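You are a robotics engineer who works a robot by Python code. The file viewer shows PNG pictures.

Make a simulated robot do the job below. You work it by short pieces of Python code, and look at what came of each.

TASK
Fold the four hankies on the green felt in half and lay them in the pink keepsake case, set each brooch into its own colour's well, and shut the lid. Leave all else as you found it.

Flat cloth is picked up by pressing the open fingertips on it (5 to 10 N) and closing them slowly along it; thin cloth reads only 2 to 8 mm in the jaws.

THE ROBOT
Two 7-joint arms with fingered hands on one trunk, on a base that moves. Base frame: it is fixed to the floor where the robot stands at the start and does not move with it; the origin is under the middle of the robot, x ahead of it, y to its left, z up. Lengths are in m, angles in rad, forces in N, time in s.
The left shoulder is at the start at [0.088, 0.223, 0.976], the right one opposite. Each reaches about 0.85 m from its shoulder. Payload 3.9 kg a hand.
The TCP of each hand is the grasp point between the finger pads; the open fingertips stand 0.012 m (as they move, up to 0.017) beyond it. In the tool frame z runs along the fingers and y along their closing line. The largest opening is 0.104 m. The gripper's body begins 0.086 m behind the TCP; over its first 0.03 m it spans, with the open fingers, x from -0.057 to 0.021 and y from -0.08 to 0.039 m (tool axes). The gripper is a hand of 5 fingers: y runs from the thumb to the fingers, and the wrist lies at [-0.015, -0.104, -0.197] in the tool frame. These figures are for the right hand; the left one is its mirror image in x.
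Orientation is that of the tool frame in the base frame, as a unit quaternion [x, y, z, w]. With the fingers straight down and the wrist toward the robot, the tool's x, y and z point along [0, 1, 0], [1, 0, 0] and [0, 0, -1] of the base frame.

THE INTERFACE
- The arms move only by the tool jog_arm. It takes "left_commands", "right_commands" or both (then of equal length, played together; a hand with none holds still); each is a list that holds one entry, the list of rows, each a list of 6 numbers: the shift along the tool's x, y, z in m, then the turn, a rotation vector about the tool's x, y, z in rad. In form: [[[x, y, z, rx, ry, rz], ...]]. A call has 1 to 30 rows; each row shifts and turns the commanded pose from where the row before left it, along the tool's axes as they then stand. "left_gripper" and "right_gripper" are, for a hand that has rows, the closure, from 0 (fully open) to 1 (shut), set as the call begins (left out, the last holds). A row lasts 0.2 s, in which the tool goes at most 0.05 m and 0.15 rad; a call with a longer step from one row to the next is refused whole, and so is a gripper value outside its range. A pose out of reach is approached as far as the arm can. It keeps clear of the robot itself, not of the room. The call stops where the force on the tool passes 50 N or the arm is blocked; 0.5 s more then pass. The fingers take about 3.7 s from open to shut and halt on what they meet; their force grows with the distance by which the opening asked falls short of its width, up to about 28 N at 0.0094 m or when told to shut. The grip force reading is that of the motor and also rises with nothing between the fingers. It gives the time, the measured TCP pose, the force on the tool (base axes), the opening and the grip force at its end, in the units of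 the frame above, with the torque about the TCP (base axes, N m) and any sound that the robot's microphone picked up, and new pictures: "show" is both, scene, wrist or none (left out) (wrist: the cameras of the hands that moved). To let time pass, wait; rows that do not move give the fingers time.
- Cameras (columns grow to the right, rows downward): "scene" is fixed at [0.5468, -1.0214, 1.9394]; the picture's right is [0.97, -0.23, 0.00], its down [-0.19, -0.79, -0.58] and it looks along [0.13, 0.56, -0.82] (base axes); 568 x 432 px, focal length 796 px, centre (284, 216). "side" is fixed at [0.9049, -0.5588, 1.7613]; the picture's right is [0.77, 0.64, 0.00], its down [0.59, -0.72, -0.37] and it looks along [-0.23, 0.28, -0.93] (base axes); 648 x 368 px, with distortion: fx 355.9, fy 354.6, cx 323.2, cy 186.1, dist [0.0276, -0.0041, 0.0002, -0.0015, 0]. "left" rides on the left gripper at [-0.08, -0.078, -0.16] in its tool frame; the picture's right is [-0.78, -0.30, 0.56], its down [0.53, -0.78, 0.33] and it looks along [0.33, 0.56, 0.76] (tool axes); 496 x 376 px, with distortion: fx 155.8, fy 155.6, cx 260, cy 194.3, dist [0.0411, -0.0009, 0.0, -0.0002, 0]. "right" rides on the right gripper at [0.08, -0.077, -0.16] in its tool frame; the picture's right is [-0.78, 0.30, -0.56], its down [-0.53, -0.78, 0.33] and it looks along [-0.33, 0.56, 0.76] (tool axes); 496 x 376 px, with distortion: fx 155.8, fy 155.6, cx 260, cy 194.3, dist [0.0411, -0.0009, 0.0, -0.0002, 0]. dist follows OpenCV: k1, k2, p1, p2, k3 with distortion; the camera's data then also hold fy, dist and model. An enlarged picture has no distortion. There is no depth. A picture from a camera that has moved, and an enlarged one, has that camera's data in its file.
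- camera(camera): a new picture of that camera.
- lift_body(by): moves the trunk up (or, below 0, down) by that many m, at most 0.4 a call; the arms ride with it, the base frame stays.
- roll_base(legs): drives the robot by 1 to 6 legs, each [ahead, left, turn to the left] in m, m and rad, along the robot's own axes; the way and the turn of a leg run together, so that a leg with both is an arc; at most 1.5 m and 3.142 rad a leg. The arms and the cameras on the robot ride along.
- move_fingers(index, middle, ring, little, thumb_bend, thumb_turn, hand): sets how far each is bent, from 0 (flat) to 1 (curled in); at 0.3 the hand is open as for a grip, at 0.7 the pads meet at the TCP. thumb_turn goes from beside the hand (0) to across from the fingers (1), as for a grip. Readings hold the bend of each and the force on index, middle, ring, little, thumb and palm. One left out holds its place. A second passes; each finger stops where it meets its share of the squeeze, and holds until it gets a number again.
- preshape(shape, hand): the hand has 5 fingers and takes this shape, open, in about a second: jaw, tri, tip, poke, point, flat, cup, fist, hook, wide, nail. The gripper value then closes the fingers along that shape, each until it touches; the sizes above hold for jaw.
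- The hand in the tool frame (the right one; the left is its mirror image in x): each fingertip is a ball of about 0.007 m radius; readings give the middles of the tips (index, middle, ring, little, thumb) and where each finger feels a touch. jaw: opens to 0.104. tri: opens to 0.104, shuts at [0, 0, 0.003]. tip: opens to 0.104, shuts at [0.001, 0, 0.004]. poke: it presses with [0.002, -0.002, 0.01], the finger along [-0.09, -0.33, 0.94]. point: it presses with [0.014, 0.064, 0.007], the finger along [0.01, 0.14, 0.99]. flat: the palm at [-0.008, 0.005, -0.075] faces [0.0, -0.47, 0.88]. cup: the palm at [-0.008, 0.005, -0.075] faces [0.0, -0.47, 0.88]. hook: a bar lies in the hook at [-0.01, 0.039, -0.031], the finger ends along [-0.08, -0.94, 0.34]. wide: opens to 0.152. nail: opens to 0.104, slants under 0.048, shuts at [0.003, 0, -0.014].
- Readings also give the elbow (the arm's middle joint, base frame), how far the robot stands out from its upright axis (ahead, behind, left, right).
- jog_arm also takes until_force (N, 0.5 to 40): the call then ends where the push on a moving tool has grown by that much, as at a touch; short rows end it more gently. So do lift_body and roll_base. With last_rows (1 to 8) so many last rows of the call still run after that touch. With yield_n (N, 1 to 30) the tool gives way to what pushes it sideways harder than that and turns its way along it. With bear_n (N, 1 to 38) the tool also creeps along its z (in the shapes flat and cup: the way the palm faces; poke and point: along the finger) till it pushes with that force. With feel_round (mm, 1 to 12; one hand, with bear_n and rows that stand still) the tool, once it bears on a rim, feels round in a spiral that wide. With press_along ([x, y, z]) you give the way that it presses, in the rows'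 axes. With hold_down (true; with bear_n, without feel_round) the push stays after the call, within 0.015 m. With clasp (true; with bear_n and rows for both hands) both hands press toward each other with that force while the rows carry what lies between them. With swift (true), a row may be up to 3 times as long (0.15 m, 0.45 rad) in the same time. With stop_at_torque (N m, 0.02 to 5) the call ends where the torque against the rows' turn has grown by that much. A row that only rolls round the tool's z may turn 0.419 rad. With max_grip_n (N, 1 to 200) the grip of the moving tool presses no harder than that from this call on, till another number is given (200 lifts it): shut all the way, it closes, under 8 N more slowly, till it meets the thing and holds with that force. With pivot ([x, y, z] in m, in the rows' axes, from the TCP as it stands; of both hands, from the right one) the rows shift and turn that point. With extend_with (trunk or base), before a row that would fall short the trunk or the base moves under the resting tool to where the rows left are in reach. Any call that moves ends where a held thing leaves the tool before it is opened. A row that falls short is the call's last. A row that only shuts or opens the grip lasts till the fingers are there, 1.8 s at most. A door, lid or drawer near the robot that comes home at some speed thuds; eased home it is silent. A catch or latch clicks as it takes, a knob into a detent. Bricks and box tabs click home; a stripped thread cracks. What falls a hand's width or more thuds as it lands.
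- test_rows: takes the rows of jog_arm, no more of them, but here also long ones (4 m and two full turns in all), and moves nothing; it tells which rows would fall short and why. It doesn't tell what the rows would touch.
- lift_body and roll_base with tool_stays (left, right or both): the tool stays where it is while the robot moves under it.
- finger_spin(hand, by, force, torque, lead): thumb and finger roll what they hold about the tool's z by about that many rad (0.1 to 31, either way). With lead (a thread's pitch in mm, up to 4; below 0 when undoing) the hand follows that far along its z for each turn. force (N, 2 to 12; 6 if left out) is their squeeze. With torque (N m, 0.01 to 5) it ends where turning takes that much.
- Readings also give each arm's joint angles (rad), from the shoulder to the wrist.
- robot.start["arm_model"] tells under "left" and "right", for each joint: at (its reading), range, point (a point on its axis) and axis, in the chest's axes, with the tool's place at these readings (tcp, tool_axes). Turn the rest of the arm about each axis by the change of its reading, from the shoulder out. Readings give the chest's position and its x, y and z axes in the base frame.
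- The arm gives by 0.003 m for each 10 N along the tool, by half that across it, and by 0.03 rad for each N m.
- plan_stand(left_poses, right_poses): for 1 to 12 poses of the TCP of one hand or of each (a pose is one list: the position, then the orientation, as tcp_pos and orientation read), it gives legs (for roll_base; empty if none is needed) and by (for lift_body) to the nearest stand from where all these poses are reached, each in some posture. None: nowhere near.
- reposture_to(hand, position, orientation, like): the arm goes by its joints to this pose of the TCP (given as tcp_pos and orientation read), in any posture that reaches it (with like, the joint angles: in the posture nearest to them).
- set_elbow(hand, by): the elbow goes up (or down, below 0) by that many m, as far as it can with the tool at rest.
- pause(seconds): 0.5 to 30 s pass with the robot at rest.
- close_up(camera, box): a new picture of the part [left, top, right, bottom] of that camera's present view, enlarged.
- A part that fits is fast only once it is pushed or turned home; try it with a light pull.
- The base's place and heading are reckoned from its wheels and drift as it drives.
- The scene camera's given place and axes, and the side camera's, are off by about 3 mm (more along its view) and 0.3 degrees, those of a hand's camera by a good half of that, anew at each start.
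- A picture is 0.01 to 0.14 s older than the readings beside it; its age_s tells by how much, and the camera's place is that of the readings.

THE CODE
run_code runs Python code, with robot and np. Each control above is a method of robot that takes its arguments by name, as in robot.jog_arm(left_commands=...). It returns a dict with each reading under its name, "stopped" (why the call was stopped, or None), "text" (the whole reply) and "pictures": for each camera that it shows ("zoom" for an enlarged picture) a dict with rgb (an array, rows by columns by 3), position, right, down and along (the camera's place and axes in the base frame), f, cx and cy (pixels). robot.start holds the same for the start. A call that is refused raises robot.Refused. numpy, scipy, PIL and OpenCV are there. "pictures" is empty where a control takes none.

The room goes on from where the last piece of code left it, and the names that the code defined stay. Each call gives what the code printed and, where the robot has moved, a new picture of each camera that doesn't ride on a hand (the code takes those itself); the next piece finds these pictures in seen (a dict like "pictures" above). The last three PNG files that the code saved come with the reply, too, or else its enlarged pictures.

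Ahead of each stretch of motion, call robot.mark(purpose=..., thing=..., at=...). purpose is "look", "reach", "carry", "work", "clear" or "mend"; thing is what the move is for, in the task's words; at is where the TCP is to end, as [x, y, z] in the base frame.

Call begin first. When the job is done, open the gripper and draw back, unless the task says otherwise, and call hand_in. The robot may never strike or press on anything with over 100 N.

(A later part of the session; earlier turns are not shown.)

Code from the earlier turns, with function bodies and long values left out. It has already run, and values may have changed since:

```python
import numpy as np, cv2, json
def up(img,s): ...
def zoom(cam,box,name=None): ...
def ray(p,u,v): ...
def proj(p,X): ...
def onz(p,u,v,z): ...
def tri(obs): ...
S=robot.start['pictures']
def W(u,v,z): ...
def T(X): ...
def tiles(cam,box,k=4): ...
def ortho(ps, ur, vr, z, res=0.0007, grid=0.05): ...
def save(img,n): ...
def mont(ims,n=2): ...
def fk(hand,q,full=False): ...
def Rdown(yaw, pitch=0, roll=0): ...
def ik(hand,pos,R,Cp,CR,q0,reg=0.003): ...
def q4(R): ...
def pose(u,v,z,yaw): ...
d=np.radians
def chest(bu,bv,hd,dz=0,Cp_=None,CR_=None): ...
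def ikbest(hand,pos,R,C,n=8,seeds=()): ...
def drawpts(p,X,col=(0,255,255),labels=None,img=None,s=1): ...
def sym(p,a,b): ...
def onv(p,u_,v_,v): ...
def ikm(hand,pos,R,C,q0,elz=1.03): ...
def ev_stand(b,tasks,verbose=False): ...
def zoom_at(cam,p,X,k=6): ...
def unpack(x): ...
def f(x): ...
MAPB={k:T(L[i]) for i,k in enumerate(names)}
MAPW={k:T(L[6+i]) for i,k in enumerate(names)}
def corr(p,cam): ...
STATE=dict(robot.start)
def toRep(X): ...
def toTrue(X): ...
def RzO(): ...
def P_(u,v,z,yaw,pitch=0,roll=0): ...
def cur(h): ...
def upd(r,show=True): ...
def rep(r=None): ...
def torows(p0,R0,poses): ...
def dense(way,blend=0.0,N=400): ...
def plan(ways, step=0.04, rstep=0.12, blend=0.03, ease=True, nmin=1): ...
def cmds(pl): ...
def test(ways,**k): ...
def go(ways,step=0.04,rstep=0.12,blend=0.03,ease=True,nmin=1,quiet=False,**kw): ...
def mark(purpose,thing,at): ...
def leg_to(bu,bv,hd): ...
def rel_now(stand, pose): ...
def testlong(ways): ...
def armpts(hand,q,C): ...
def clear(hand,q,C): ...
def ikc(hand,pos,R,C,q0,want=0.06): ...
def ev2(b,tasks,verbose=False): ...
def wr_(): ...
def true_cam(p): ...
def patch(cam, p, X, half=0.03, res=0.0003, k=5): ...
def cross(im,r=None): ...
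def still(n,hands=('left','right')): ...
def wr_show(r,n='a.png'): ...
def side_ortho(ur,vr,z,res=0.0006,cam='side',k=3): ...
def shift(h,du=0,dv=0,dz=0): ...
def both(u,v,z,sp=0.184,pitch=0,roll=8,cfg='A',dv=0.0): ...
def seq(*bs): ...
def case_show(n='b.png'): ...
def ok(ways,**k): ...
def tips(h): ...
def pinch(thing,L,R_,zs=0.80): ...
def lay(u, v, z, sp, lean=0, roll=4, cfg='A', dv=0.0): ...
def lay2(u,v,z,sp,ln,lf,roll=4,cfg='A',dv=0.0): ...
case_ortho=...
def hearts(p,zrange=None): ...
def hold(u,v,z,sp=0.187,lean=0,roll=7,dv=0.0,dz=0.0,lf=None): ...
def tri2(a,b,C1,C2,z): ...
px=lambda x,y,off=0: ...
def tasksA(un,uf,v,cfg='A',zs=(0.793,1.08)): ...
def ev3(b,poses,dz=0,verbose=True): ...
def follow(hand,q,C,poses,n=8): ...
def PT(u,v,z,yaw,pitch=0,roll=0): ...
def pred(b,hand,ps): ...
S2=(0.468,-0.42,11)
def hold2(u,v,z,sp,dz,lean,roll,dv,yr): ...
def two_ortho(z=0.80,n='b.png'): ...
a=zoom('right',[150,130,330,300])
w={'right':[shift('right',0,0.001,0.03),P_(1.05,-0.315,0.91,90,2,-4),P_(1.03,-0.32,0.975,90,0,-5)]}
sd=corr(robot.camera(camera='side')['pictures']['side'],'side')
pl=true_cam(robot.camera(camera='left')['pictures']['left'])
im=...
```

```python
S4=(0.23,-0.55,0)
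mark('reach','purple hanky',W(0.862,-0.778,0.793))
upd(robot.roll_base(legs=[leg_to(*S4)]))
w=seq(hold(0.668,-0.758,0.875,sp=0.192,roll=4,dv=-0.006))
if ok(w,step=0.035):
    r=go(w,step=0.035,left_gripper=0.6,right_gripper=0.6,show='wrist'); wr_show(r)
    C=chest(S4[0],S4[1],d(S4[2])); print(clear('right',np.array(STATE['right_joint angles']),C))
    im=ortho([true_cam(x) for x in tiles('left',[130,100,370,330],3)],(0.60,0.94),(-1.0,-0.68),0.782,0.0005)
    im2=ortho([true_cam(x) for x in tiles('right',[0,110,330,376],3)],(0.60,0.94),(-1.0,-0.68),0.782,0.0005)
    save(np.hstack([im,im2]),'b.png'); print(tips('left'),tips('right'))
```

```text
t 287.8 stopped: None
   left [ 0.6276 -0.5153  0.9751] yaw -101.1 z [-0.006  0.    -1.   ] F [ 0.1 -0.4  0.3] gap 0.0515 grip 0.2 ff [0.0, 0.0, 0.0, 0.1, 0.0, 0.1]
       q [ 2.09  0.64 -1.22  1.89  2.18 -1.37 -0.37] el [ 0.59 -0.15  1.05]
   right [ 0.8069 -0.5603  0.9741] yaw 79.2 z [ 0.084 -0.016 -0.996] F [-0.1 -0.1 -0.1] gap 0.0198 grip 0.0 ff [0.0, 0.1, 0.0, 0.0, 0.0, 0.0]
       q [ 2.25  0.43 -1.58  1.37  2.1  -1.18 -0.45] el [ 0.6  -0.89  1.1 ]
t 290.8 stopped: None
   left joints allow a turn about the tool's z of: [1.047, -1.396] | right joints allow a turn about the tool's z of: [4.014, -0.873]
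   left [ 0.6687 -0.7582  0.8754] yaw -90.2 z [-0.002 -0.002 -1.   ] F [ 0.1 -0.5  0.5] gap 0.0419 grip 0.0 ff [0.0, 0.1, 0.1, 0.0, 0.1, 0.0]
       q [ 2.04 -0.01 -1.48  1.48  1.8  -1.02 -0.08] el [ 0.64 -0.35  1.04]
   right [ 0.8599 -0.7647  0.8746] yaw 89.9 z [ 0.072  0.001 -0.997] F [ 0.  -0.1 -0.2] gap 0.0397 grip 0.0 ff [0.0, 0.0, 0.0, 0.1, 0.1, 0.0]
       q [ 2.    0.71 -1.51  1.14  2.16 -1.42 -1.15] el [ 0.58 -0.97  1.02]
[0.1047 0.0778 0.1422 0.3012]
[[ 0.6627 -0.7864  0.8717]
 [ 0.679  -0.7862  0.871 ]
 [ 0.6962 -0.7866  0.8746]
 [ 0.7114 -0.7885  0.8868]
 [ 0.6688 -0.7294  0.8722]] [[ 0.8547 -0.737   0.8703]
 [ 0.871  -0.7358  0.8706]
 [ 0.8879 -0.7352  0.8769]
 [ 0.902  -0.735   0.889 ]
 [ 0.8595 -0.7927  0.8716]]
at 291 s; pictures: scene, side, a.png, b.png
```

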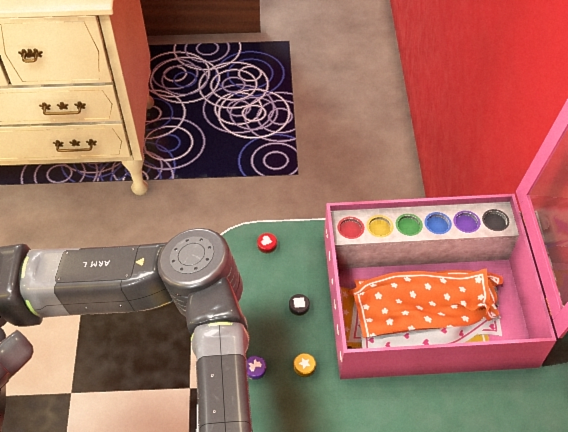

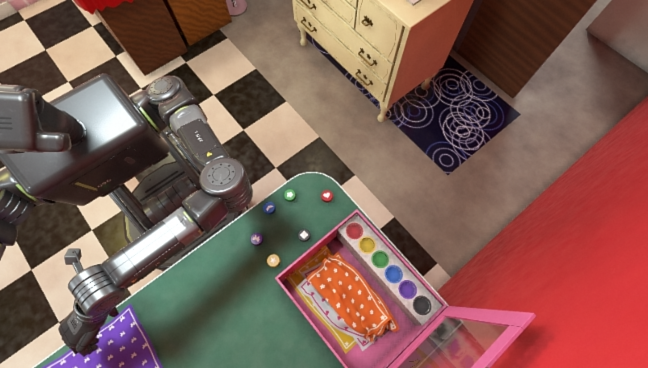

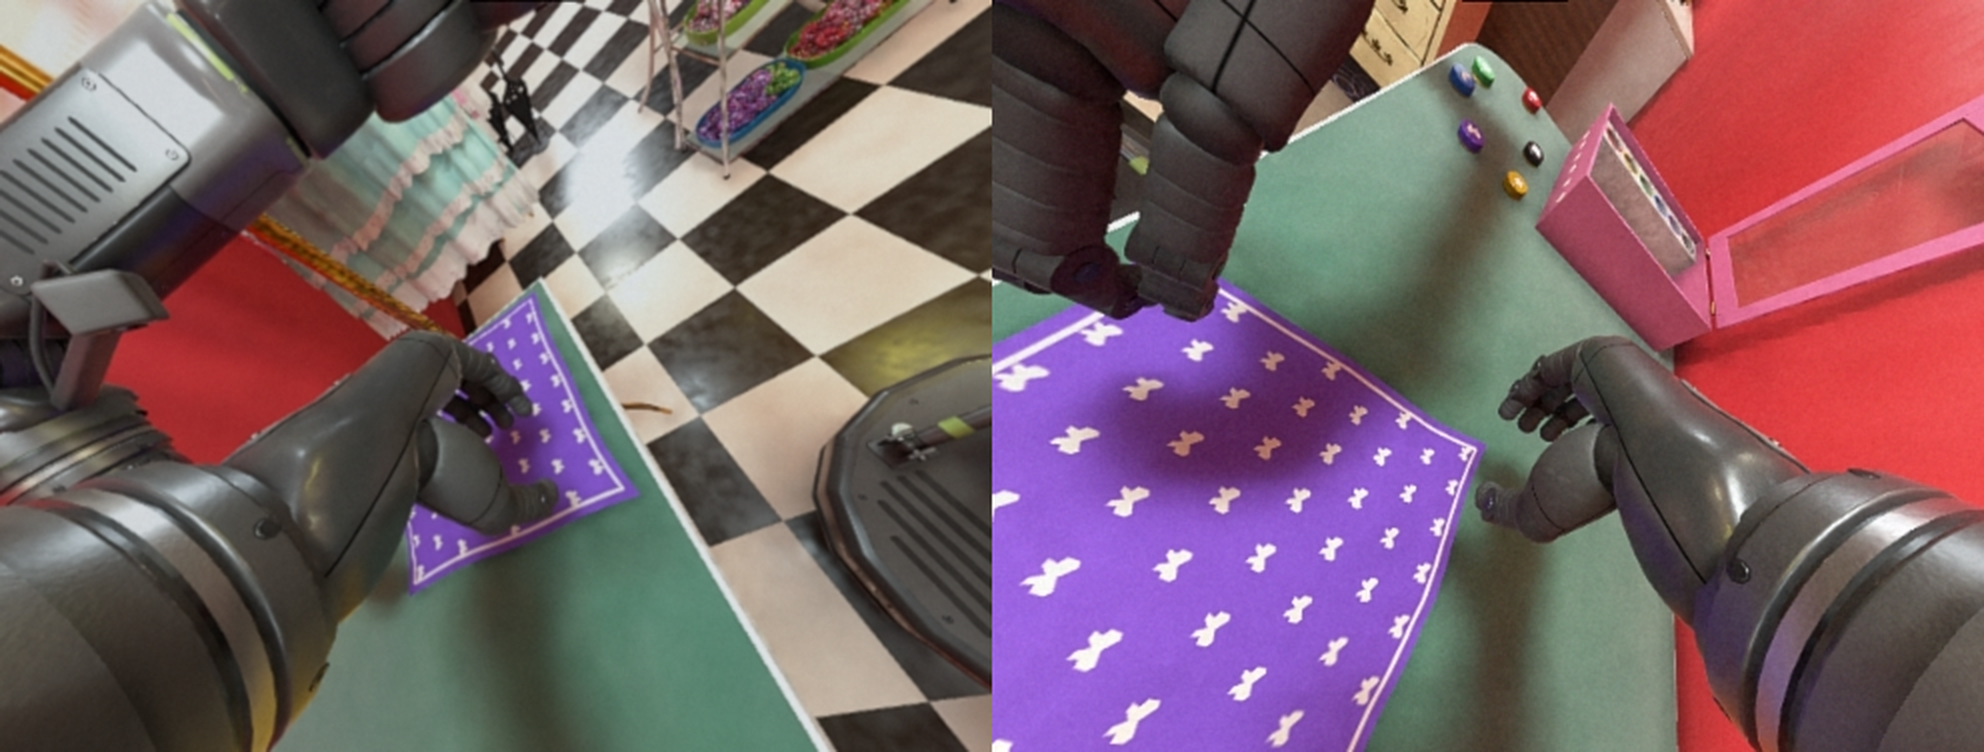

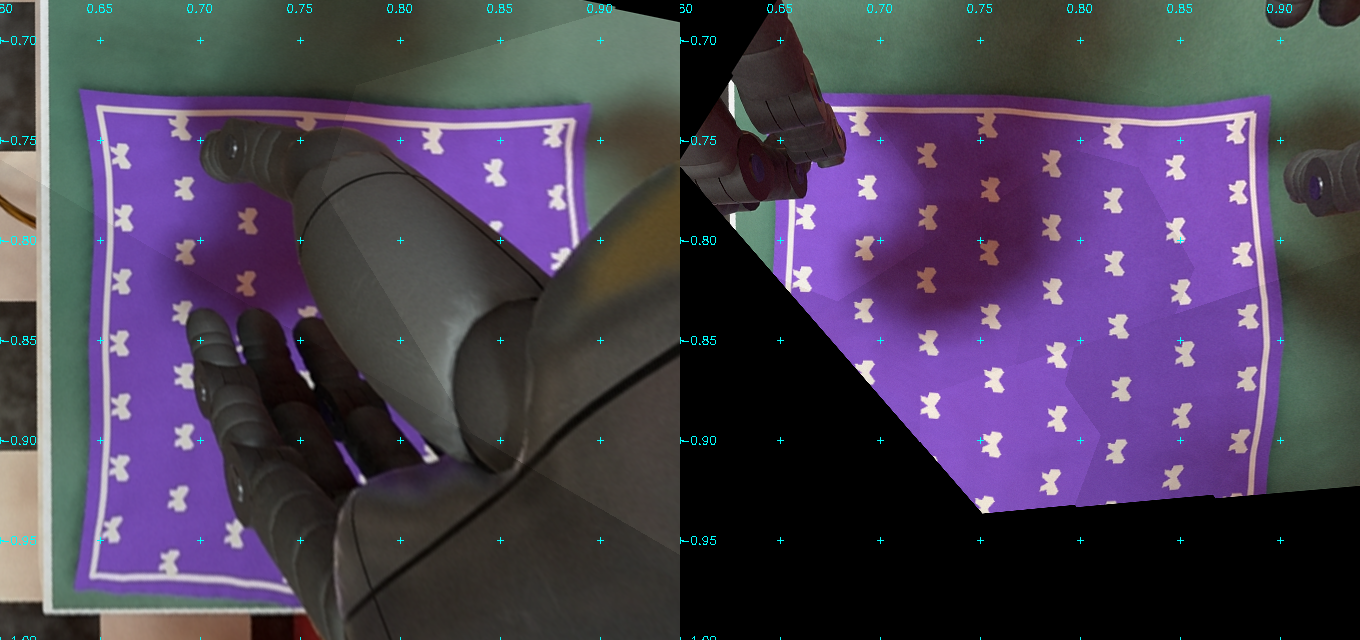

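```python
WELLPIX={(c,n):patch(c,S[c],np.array([MAPW[n][0],MAPW[n][1]+0.004,0.860]),half=0.035,k=6) for c in ('side','scene') for n in MAPW}
L=P_(0.672,-0.767,0.80,-90,0,0); R_=P_(0.862,-0.775,0.80,90,-0.8,-2.5)
def atz(P,z): p=P[0].copy(); p[2]=z; return (p,P[1])
w={'left':[atz(L,0.83),atz(L,0.797)],'right':[atz(R_,0.83),atz(R_,0.798)]}
if ok(w,step=0.025,rstep=0.08,blend=0.02):
    go(w,step=0.025,rstep=0.08,blend=0.02,quiet=True)
    mark('work','purple hanky',W(0.862,-0.775,0.793))
    upd(robot.jog_arm(**still(4),bear_n=5.5)); print(tips('left'),tips('right'))
```

```text
t 293.6 stopped: None
   left joints allow a turn about the tool's z of: [1.047, -1.396] | right joints allow a turn about the tool's z of: [4.363, -0.873]
   left [ 0.6724 -0.7671  0.7923] yaw -89.6 z [ 0.006  0.001 -1.   ] F [ 1.  -0.4  7.6] gap 0.0422 grip 0.0 ff [0.0, 0.0, 0.1, 0.0, 0.1, 0.1]
       q [ 1.92 -0.04 -1.61  1.48  1.68 -0.89 -0.06] el [ 0.65 -0.36  1.  ]
   right [ 0.8615 -0.7746  0.7938] yaw 89.9 z [ 0.041  0.012 -0.999] F [-0.5 -0.3  7.3] gap 0.0402 grip 0.0 ff [0.0, 0.1, 0.0, 0.1, 0.1, 0.1]
       q [ 1.85  0.72 -1.53  1.12  2.16 -1.34 -1.25] el [ 0.58 -0.98  0.98]
[[ 0.6667 -0.7954  0.7884]
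 [ 0.683  -0.7951  0.7879]
 [ 0.7002 -0.7953  0.7916]
 [ 0.7154 -0.7971  0.8039]
 [ 0.6723 -0.7383  0.7892]] [[ 0.8562 -0.7469  0.79  ]
 [ 0.8724 -0.7457  0.7898]
 [ 0.8895 -0.7452  0.7956]
 [ 0.904  -0.7451  0.8072]
 [ 0.8611 -0.8042  0.79  ]]
at 294 s; pictures: scene, side, 1004_zoom.png, 1005_zoom.png, 1006_zoom.png
```

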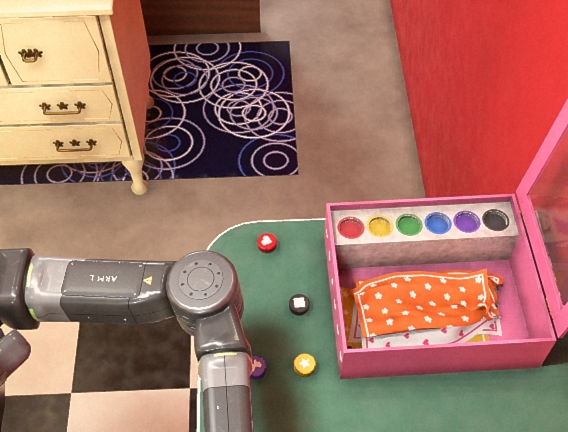

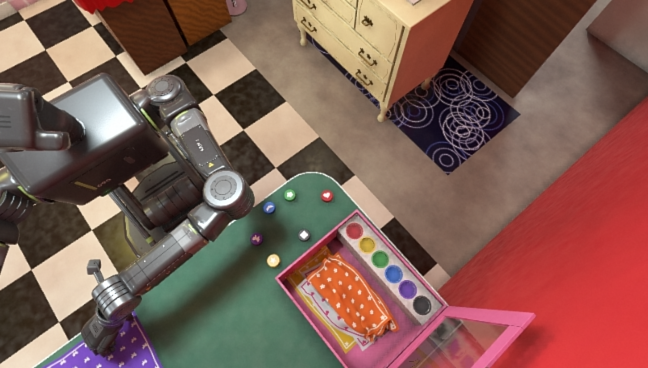

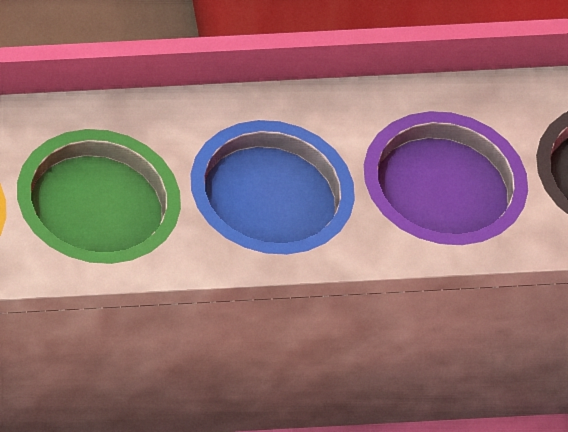

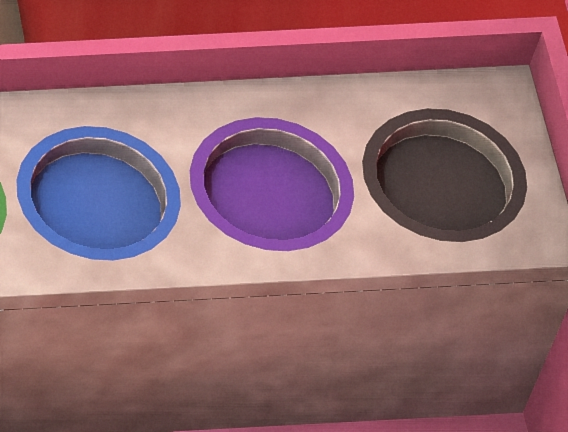

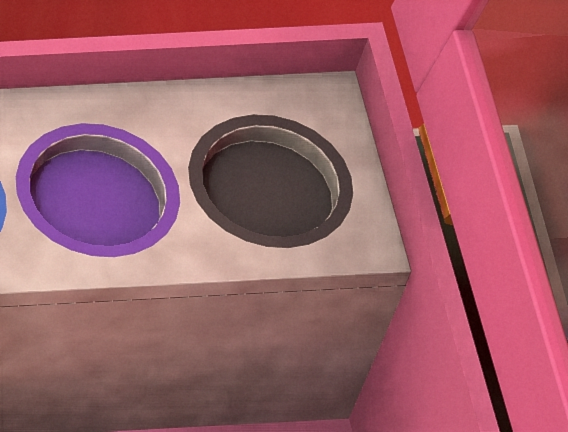

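```python
r=upd(robot.jog_arm(**still(8),bear_n=6.5,left_gripper=1.0,right_gripper=1.0,show='wrist')); wr_show(r)
print(STATE['left_fingertips'],STATE['right_fingertips'])
a=zoom('right',[195,165,305,290]); b=zoom('left',[220,165,320,265]); save(mont([np.array(up(x['rgb'],2)) for x in (b,a)]),'b.png')
```

```text
t 297.2 stopped: None
   left joints allow a turn about the tool's z of: [1.047, -1.396] | right joints allow a turn about the tool's z of: [4.363, -0.873]
   left [ 0.674  -0.7663  0.7923] yaw -89.6 z [ 0.01  -0.001 -1.   ] F [3.5 0.5 6.9] gap 0.0 grip 27.5 ff [0.1, 2.9, 0.0, 0.0, 0.0, 0.0]
       q [ 1.92 -0.03 -1.61  1.48  1.67 -0.89 -0.07] el [ 0.65 -0.36  1.  ]
   right [ 0.8614 -0.7747  0.793 ] yaw 89.9 z [ 0.039  0.016 -0.999] F [-2.2 -0.9  6.5] gap 0.0 grip 28.3 ff [0.0, 0.0, 0.0, 0.1, 0.0, 0.0]
       q [ 1.85  0.72 -1.53  1.12  2.16 -1.34 -1.25] el [ 0.58 -0.98  0.98]
[[-0.0061, 0.0041, 0.0041], [0.0072, 0.0018, 0.0046], [0.0264, 0.0002, 0.0001], [0.0438, 0.0022, -0.0117], [-0.0009, -0.0087, 0.0017]] [[0.0051, -0.0005, 0.0028], [-0.011, -0.0012, 0.003], [-0.0279, -0.0005, 0.0007], [-0.043, 0.0025, -0.0124], [0.0003, -0.0136, 0.0022]]
at 297 s; pictures: scene, side, a.png, b.png
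```

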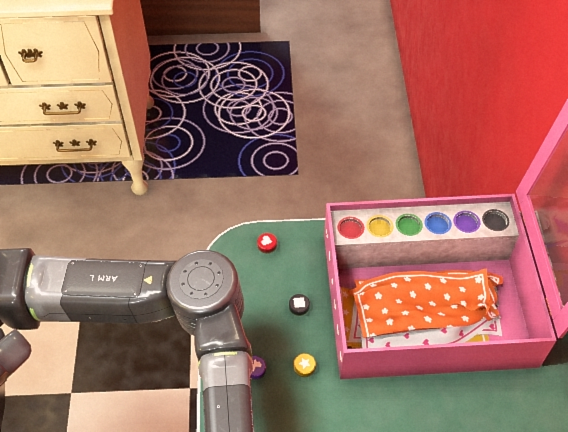

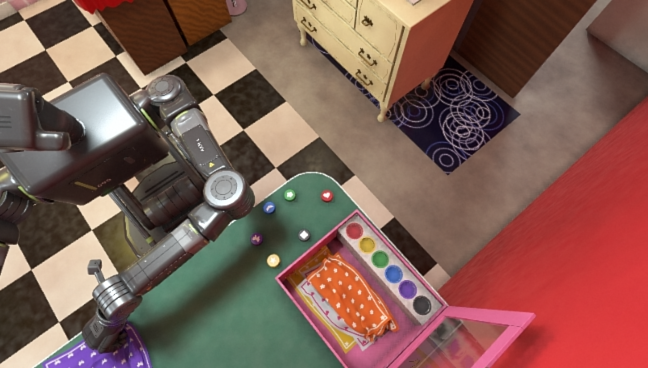

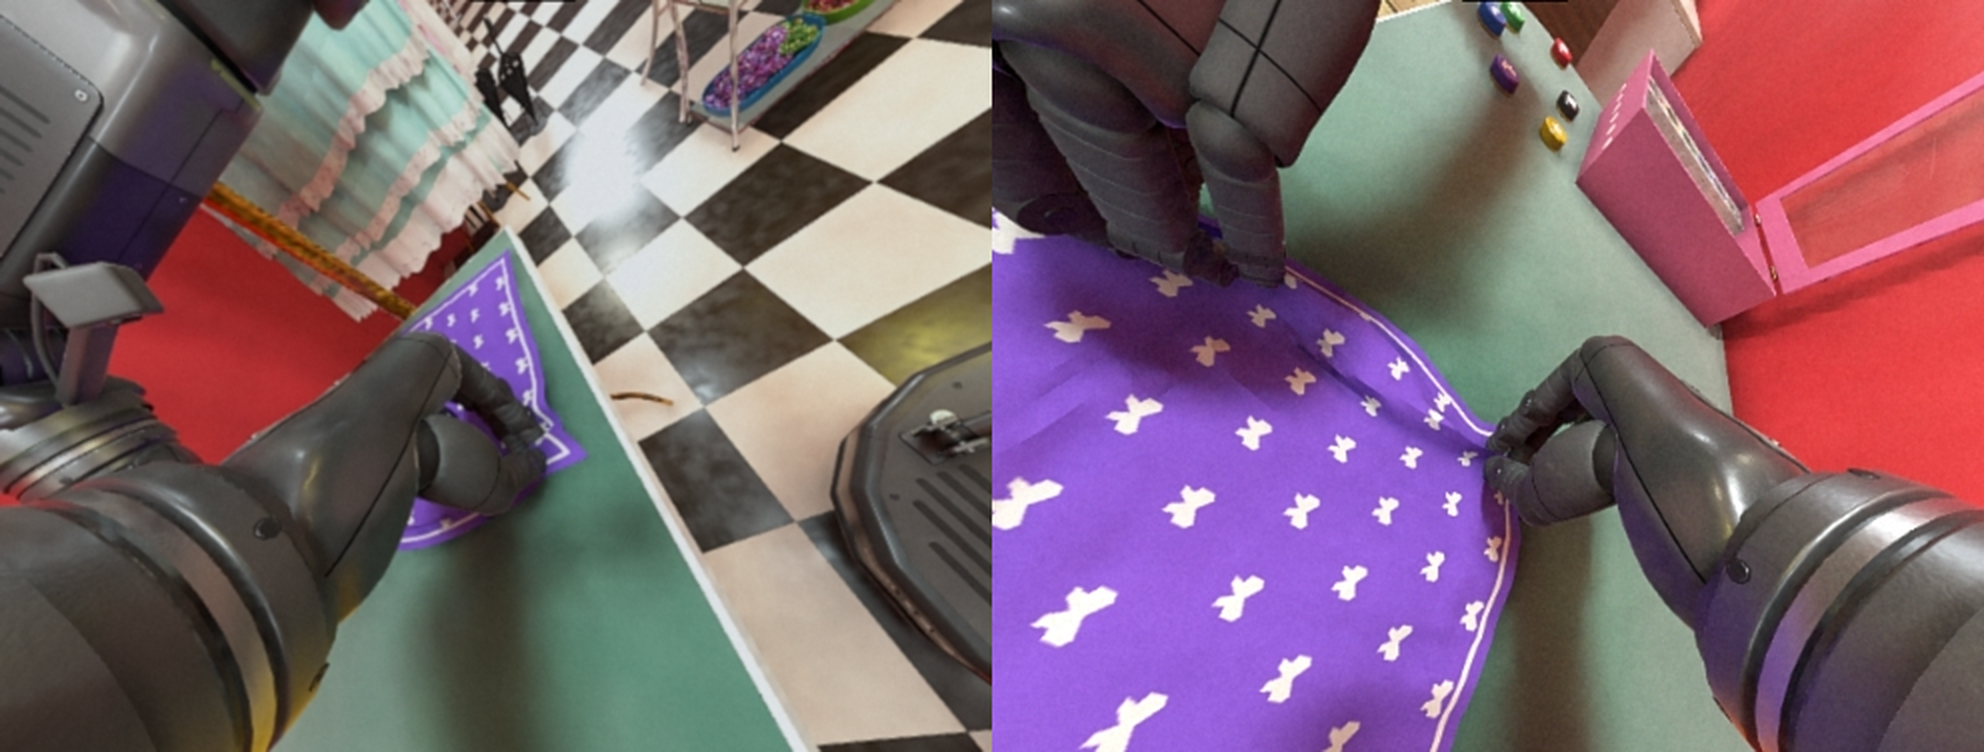

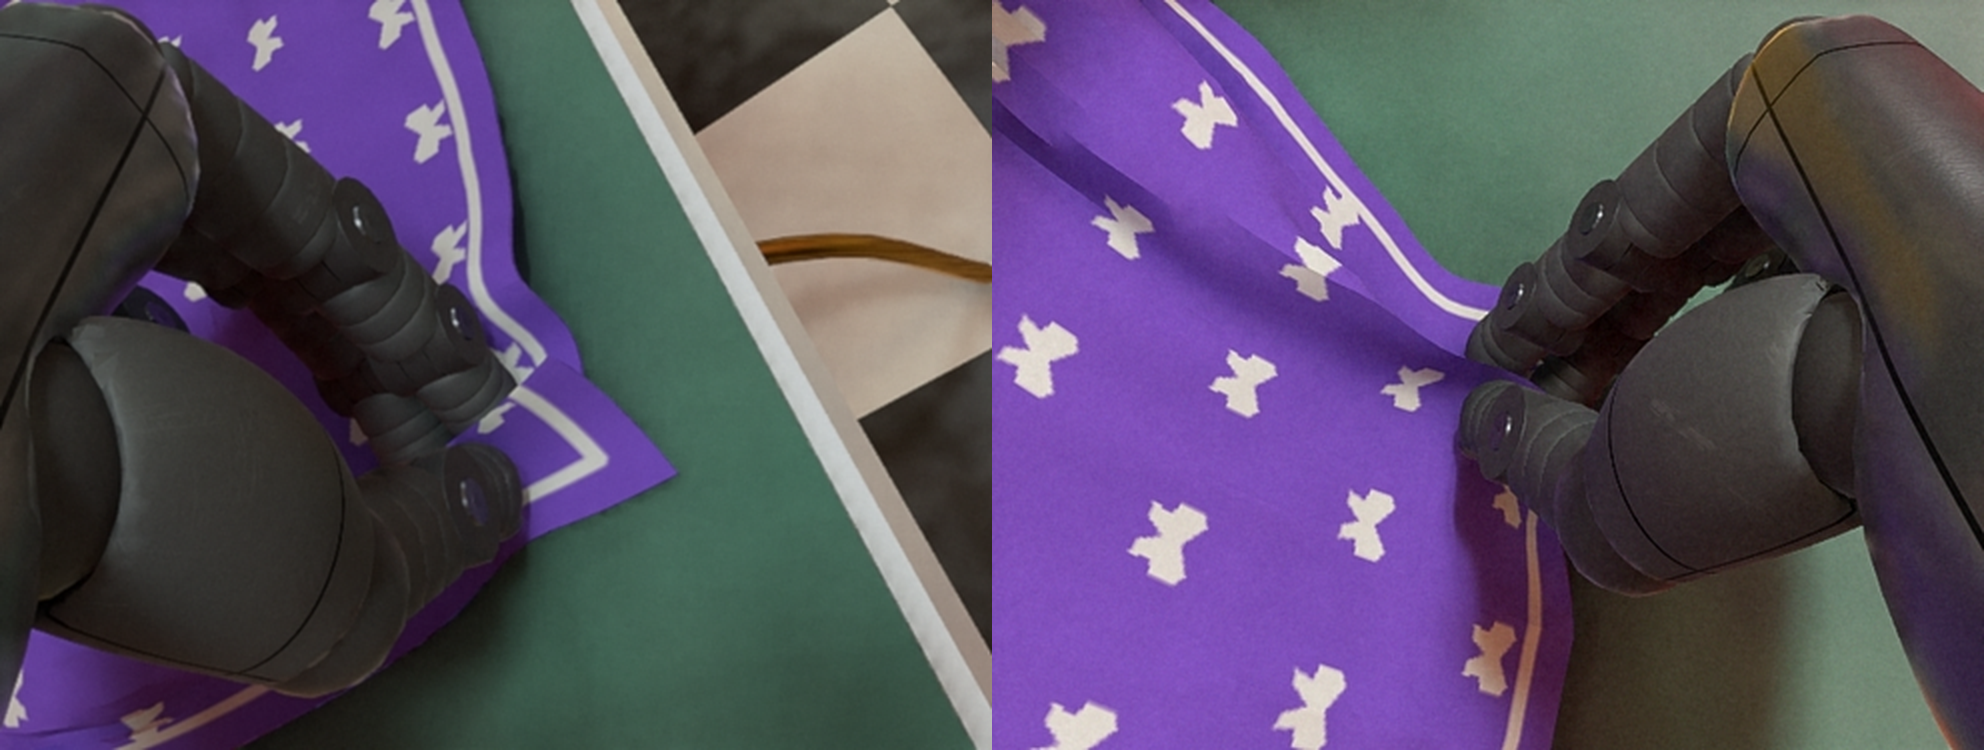

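```python
mark('carry','purple hanky',W(0.83,-0.6,1.10))
w={'left':[P_(0.675,-0.765,0.805,-90,0,0),P_(0.675,-0.760,0.828,-90,0,0)],'right':[P_(0.859,-0.773,0.805,90,-0.5,-2.5),P_(0.859,-0.766,0.828,90,0,-3)]}
r=go(w,step=0.008,blend=0.005,show='wrist'); wr_show(r)
print(STATE['left_fingertips'],STATE['right_fingertips'])
a=zoom('right',[195,165,305,290]); b=zoom('left',[220,165,320,265]); save(mont([np.array(up(x['rgb'],2)) for x in (b,a)]),'b.png')
```

```text
t 298.9 stopped: None
   left joints allow a turn about the tool's z of: [1.047, -1.396] | right joints allow a turn about the tool's z of: [4.189, -0.873]
   left [ 0.6738 -0.7604  0.8256] yaw -90.0 z [-0.006  0.003 -1.   ] F [ 2.3 -0.2  0.5] gap 0.0 grip 27.6 ff [0.0, 0.0, 0.0, 0.0, 0.0, 0.0]
       q [ 1.96 -0.02 -1.54  1.48  1.73 -0.96 -0.08] el [ 0.65 -0.35  1.01]
   right [ 0.8587 -0.7655  0.8251] yaw 90.4 z [ 0.054  0.001 -0.999] F [-2.   0.4 -0.4] gap 0.0 grip 28.0 ff [0.0, 0.0, 0.0, 0.1, 0.0, 0.1]
       q [ 1.9   0.72 -1.51  1.16  2.14 -1.36 -1.19] el [ 0.58 -0.98  0.99]
[[-0.0064, 0.0048, 0.0052], [0.0137, -0.001, 0.0039], [0.0264, 0.0002, 0.0001], [0.0438, 0.0022, -0.0117], [0.0003, -0.0064, 0.0019]] [[0.0063, 0.0013, 0.0027], [-0.011, -0.0012, 0.003], [-0.0279, -0.0005, 0.0007], [-0.043, 0.0025, -0.0124], [0.0003, -0.0136, 0.0022]]
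at 300 s; pictures: scene, side, a.png, b.png
```

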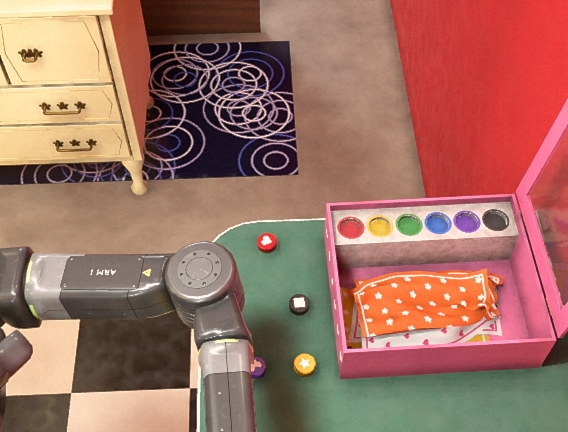

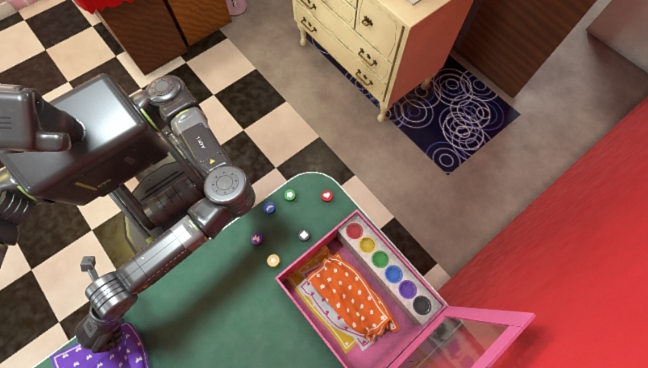

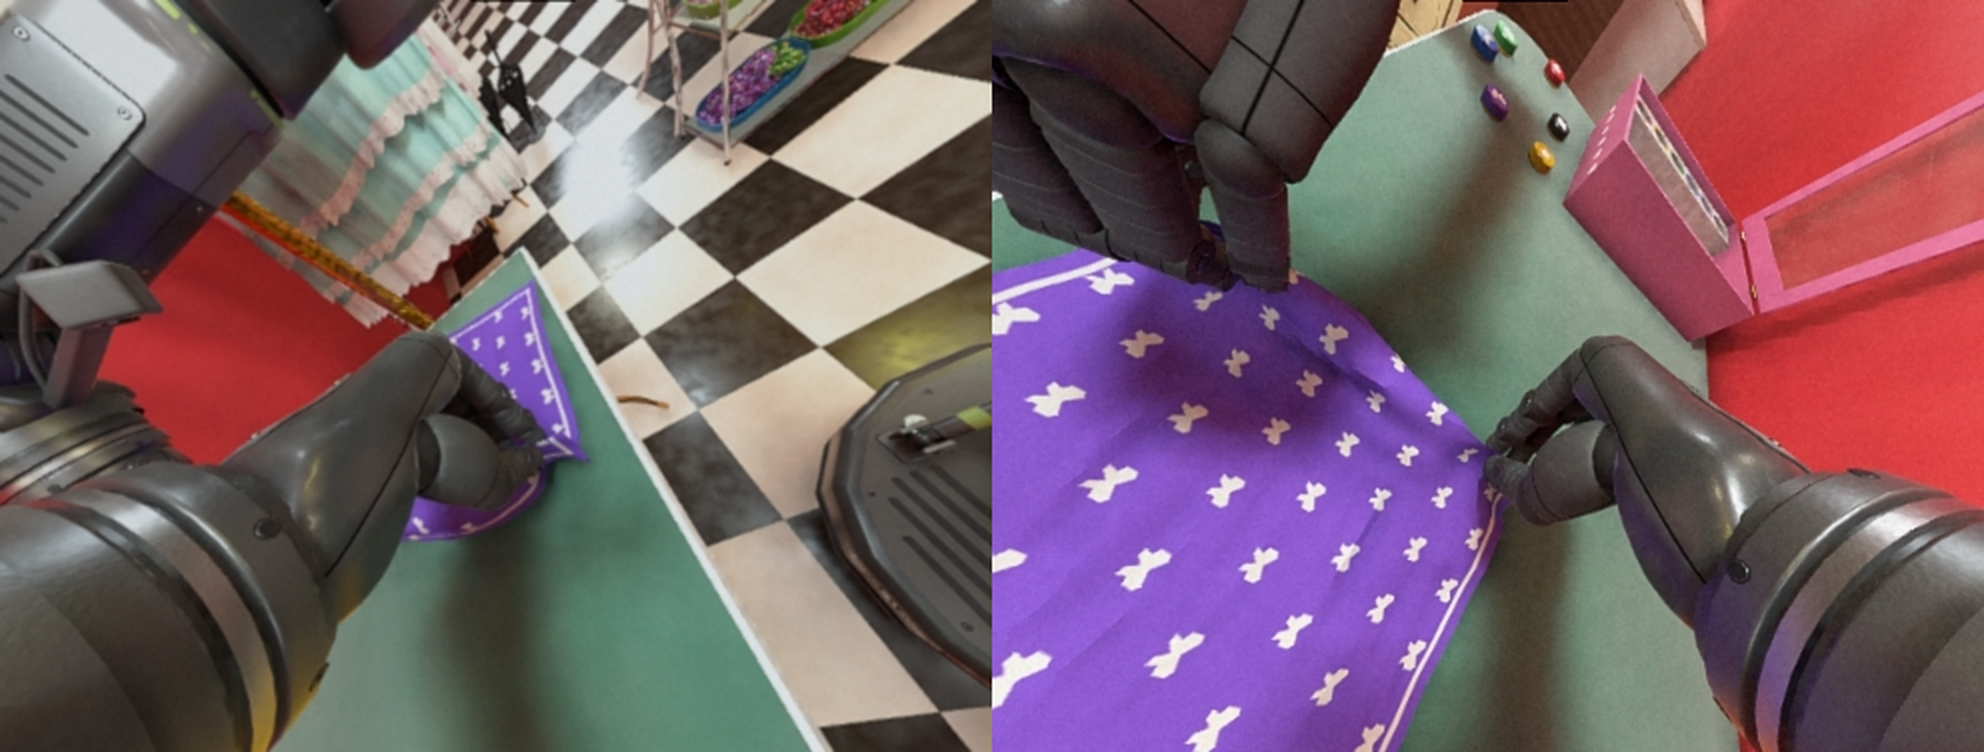

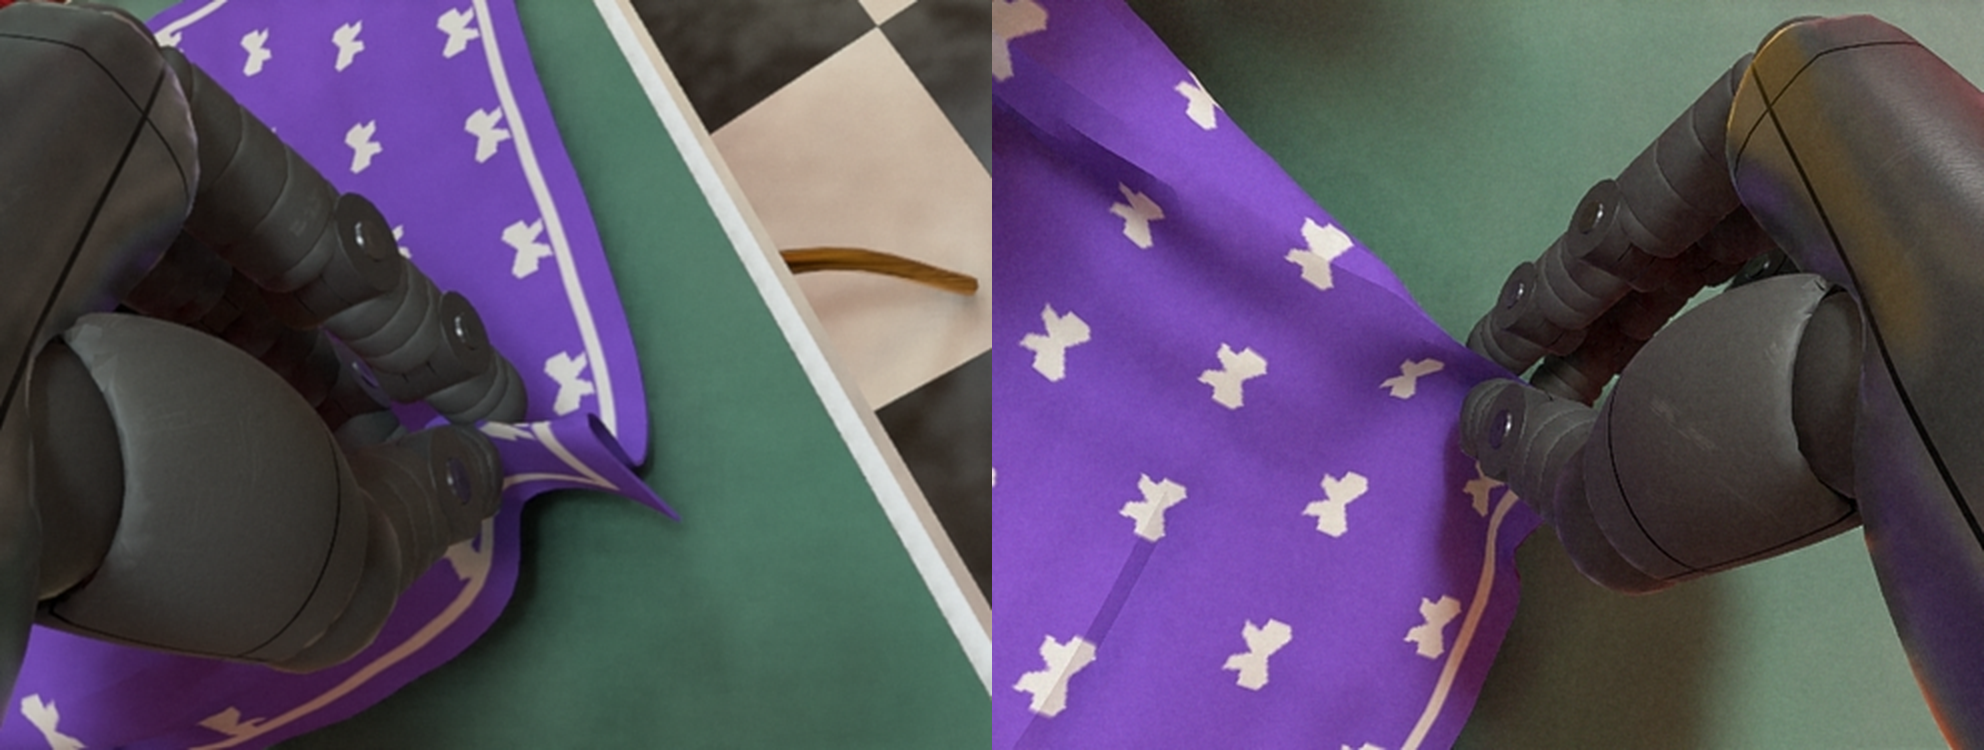

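```python
tg=hold(0.885,-0.335,1.115,sp=0.181,dz=-0.005,roll=7)
end={h:rel_now(S2,tg[h]) for h in tg}
print({h:T(toTrue(end[h][0])) for h in end})
m1={'left':P_(0.675,-0.745,0.90,-91,0,0),'right':P_(0.856,-0.753,0.897,89,0,-4)}
m2={'left':P_(0.668,-0.68,1.02,-95,0,0),'right':P_(0.848,-0.698,1.015,85,0,-6)}
w=seq(m1,m2,end)
if ok(w,step=0.028,blend=0.04):
    mark('carry','purple hanky',W(1.066,-0.335,1.11))
    r=go(w,step=0.028,blend=0.04,show='wrist'); wr_show(r)
```

```text
{'left': array([ 0.6589, -0.5449,  1.115 ]), 'right': array([ 0.8367, -0.579 ,  1.11  ])}
t 304.6 stopped: None
   left joints allow a turn about the tool's z of: [0.698, -2.793] | right joints allow a turn about the tool's z of: [1.745, -0.349]
   left [ 0.6584 -0.5449  1.1152] yaw -100.8 z [-0.     0.006 -1.   ] F [ 1.4 -0.6  0.2] gap 0.0 grip 28.4 ff [0.0, 0.0, 0.0, 0.0, 0.1, 0.0]
       q [ 2.31  0.36 -1.11  1.37  2.26 -1.65 -0.4 ] el [ 0.6  -0.23  1.12]
   right [ 0.8375 -0.5777  1.1093] yaw 78.8 z [ 0.12  -0.026 -0.992] F [-1.5  0.3 -0.2] gap 0.0 grip 28.1 ff [0.1, 0.1, 0.0, 0.0, 0.0, 0.0]
       q [ 2.41  0.22 -1.47  0.81  2.15 -1.52 -0.65] el [ 0.59 -0.83  1.15]
at 305 s; pictures: scene, side, a.png
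```

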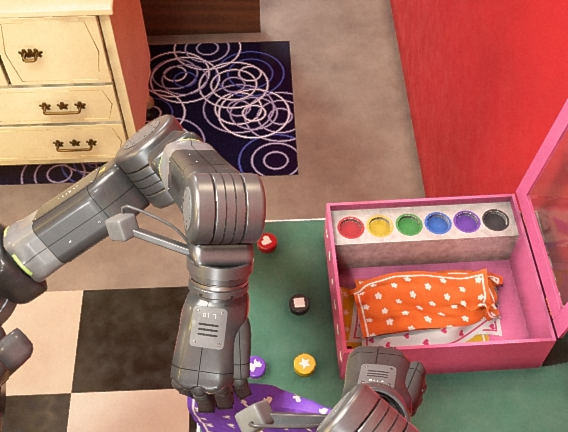

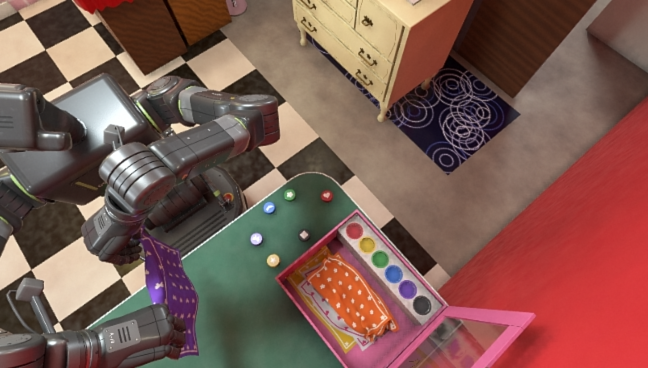

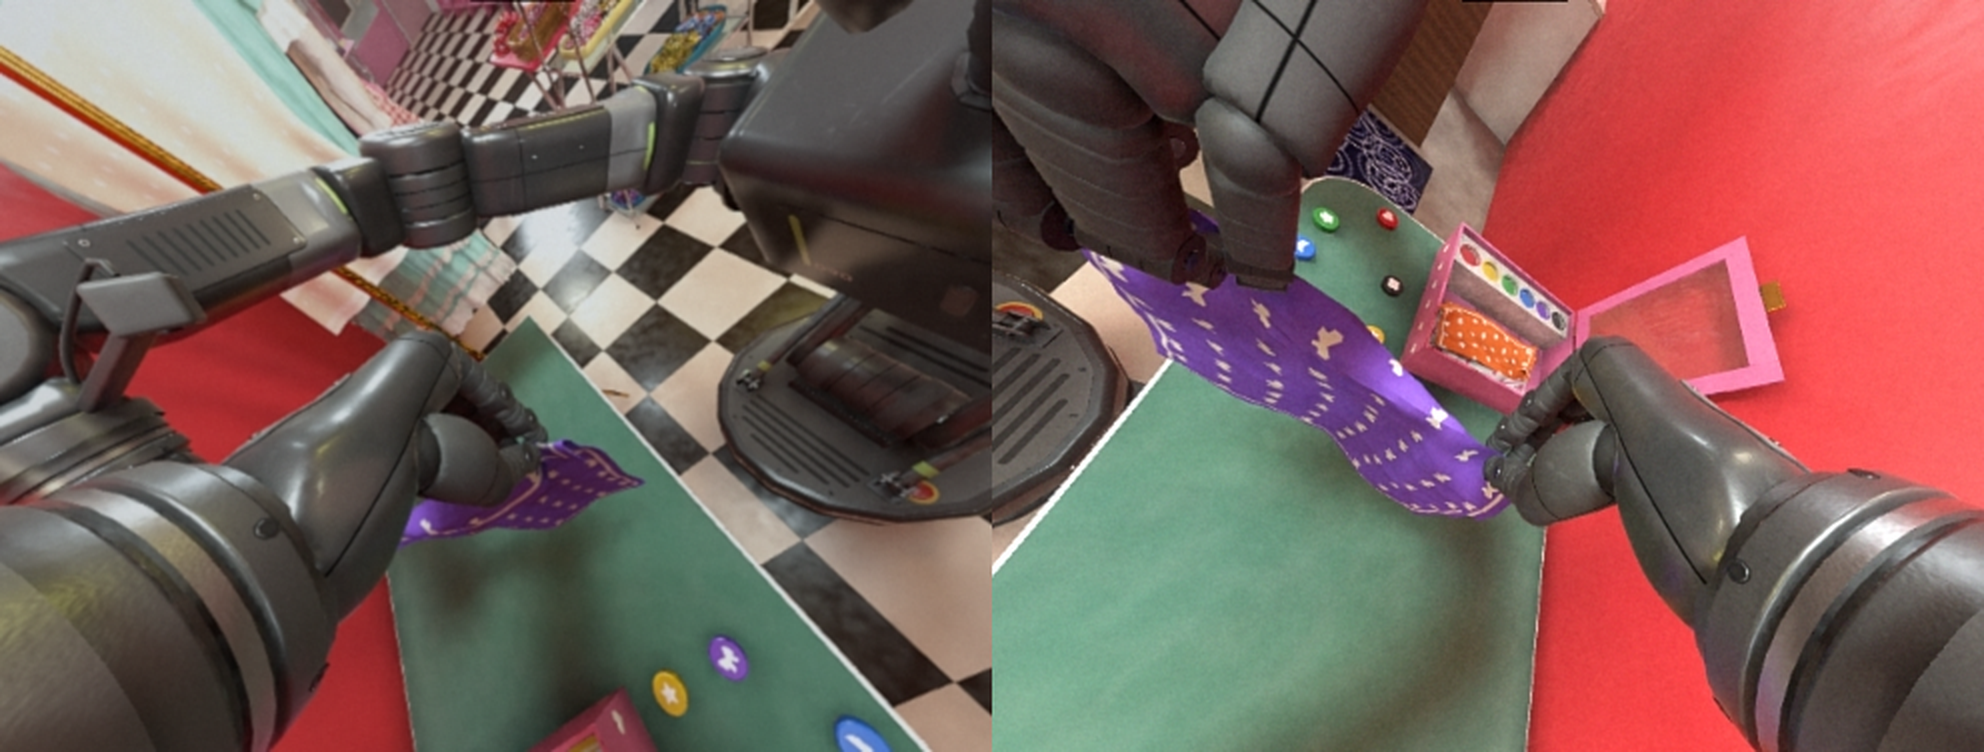

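```python
r=upd(robot.roll_base(legs=[leg_to(*S2)]))
l,r_=wr_(); up(np.hstack([l['rgb'],r_['rgb']]),2).save('a.png')
zs=zoom('scene',[350,190,545,340]); zr=zoom('right',[40,130,280,310]); zl=zoom('left',[190,190,340,305]); zd=zoom('side',[280,255,400,368])
save(mont([zs['rgb'],zr['rgb'],zl['rgb'],zd['rgb']]),'b.png')
pl=true_cam(l); save(np.hstack([cross(patch('left',pl,np.array([*MAPB[n][:2],0.794]))[0],0.017/0.0003) for n in ('black','yellow','green','red')]),'c.png')
```

```text
t 308.8 stopped: None
   left [ 0.8821 -0.3339  1.1155] yaw -89.8 z [ 0.001  0.006 -1.   ] F [ 1.6 -0.7  0.4] gap 0.0 grip 28.4 ff [0.1, 0.0, 0.1, 0.0, 0.0, 0.0]
       q [ 2.31  0.36 -1.11  1.37  2.26 -1.65 -0.4 ] el [ 0.76 -0.04  1.12]
   right [ 1.0641 -0.3311  1.1099] yaw 90.0 z [ 0.125 -0.004 -0.992] F [-1.7  0.1 -0.5] gap 0.0 grip 28.0 ff [0.0, 0.0, 0.0, 0.0, 0.0, 0.0]
       q [ 2.41  0.22 -1.47  0.82  2.15 -1.52 -0.65] el [ 0.87 -0.62  1.15]
at 310 s; pictures: scene, side, a.png, b.png, c.png
```

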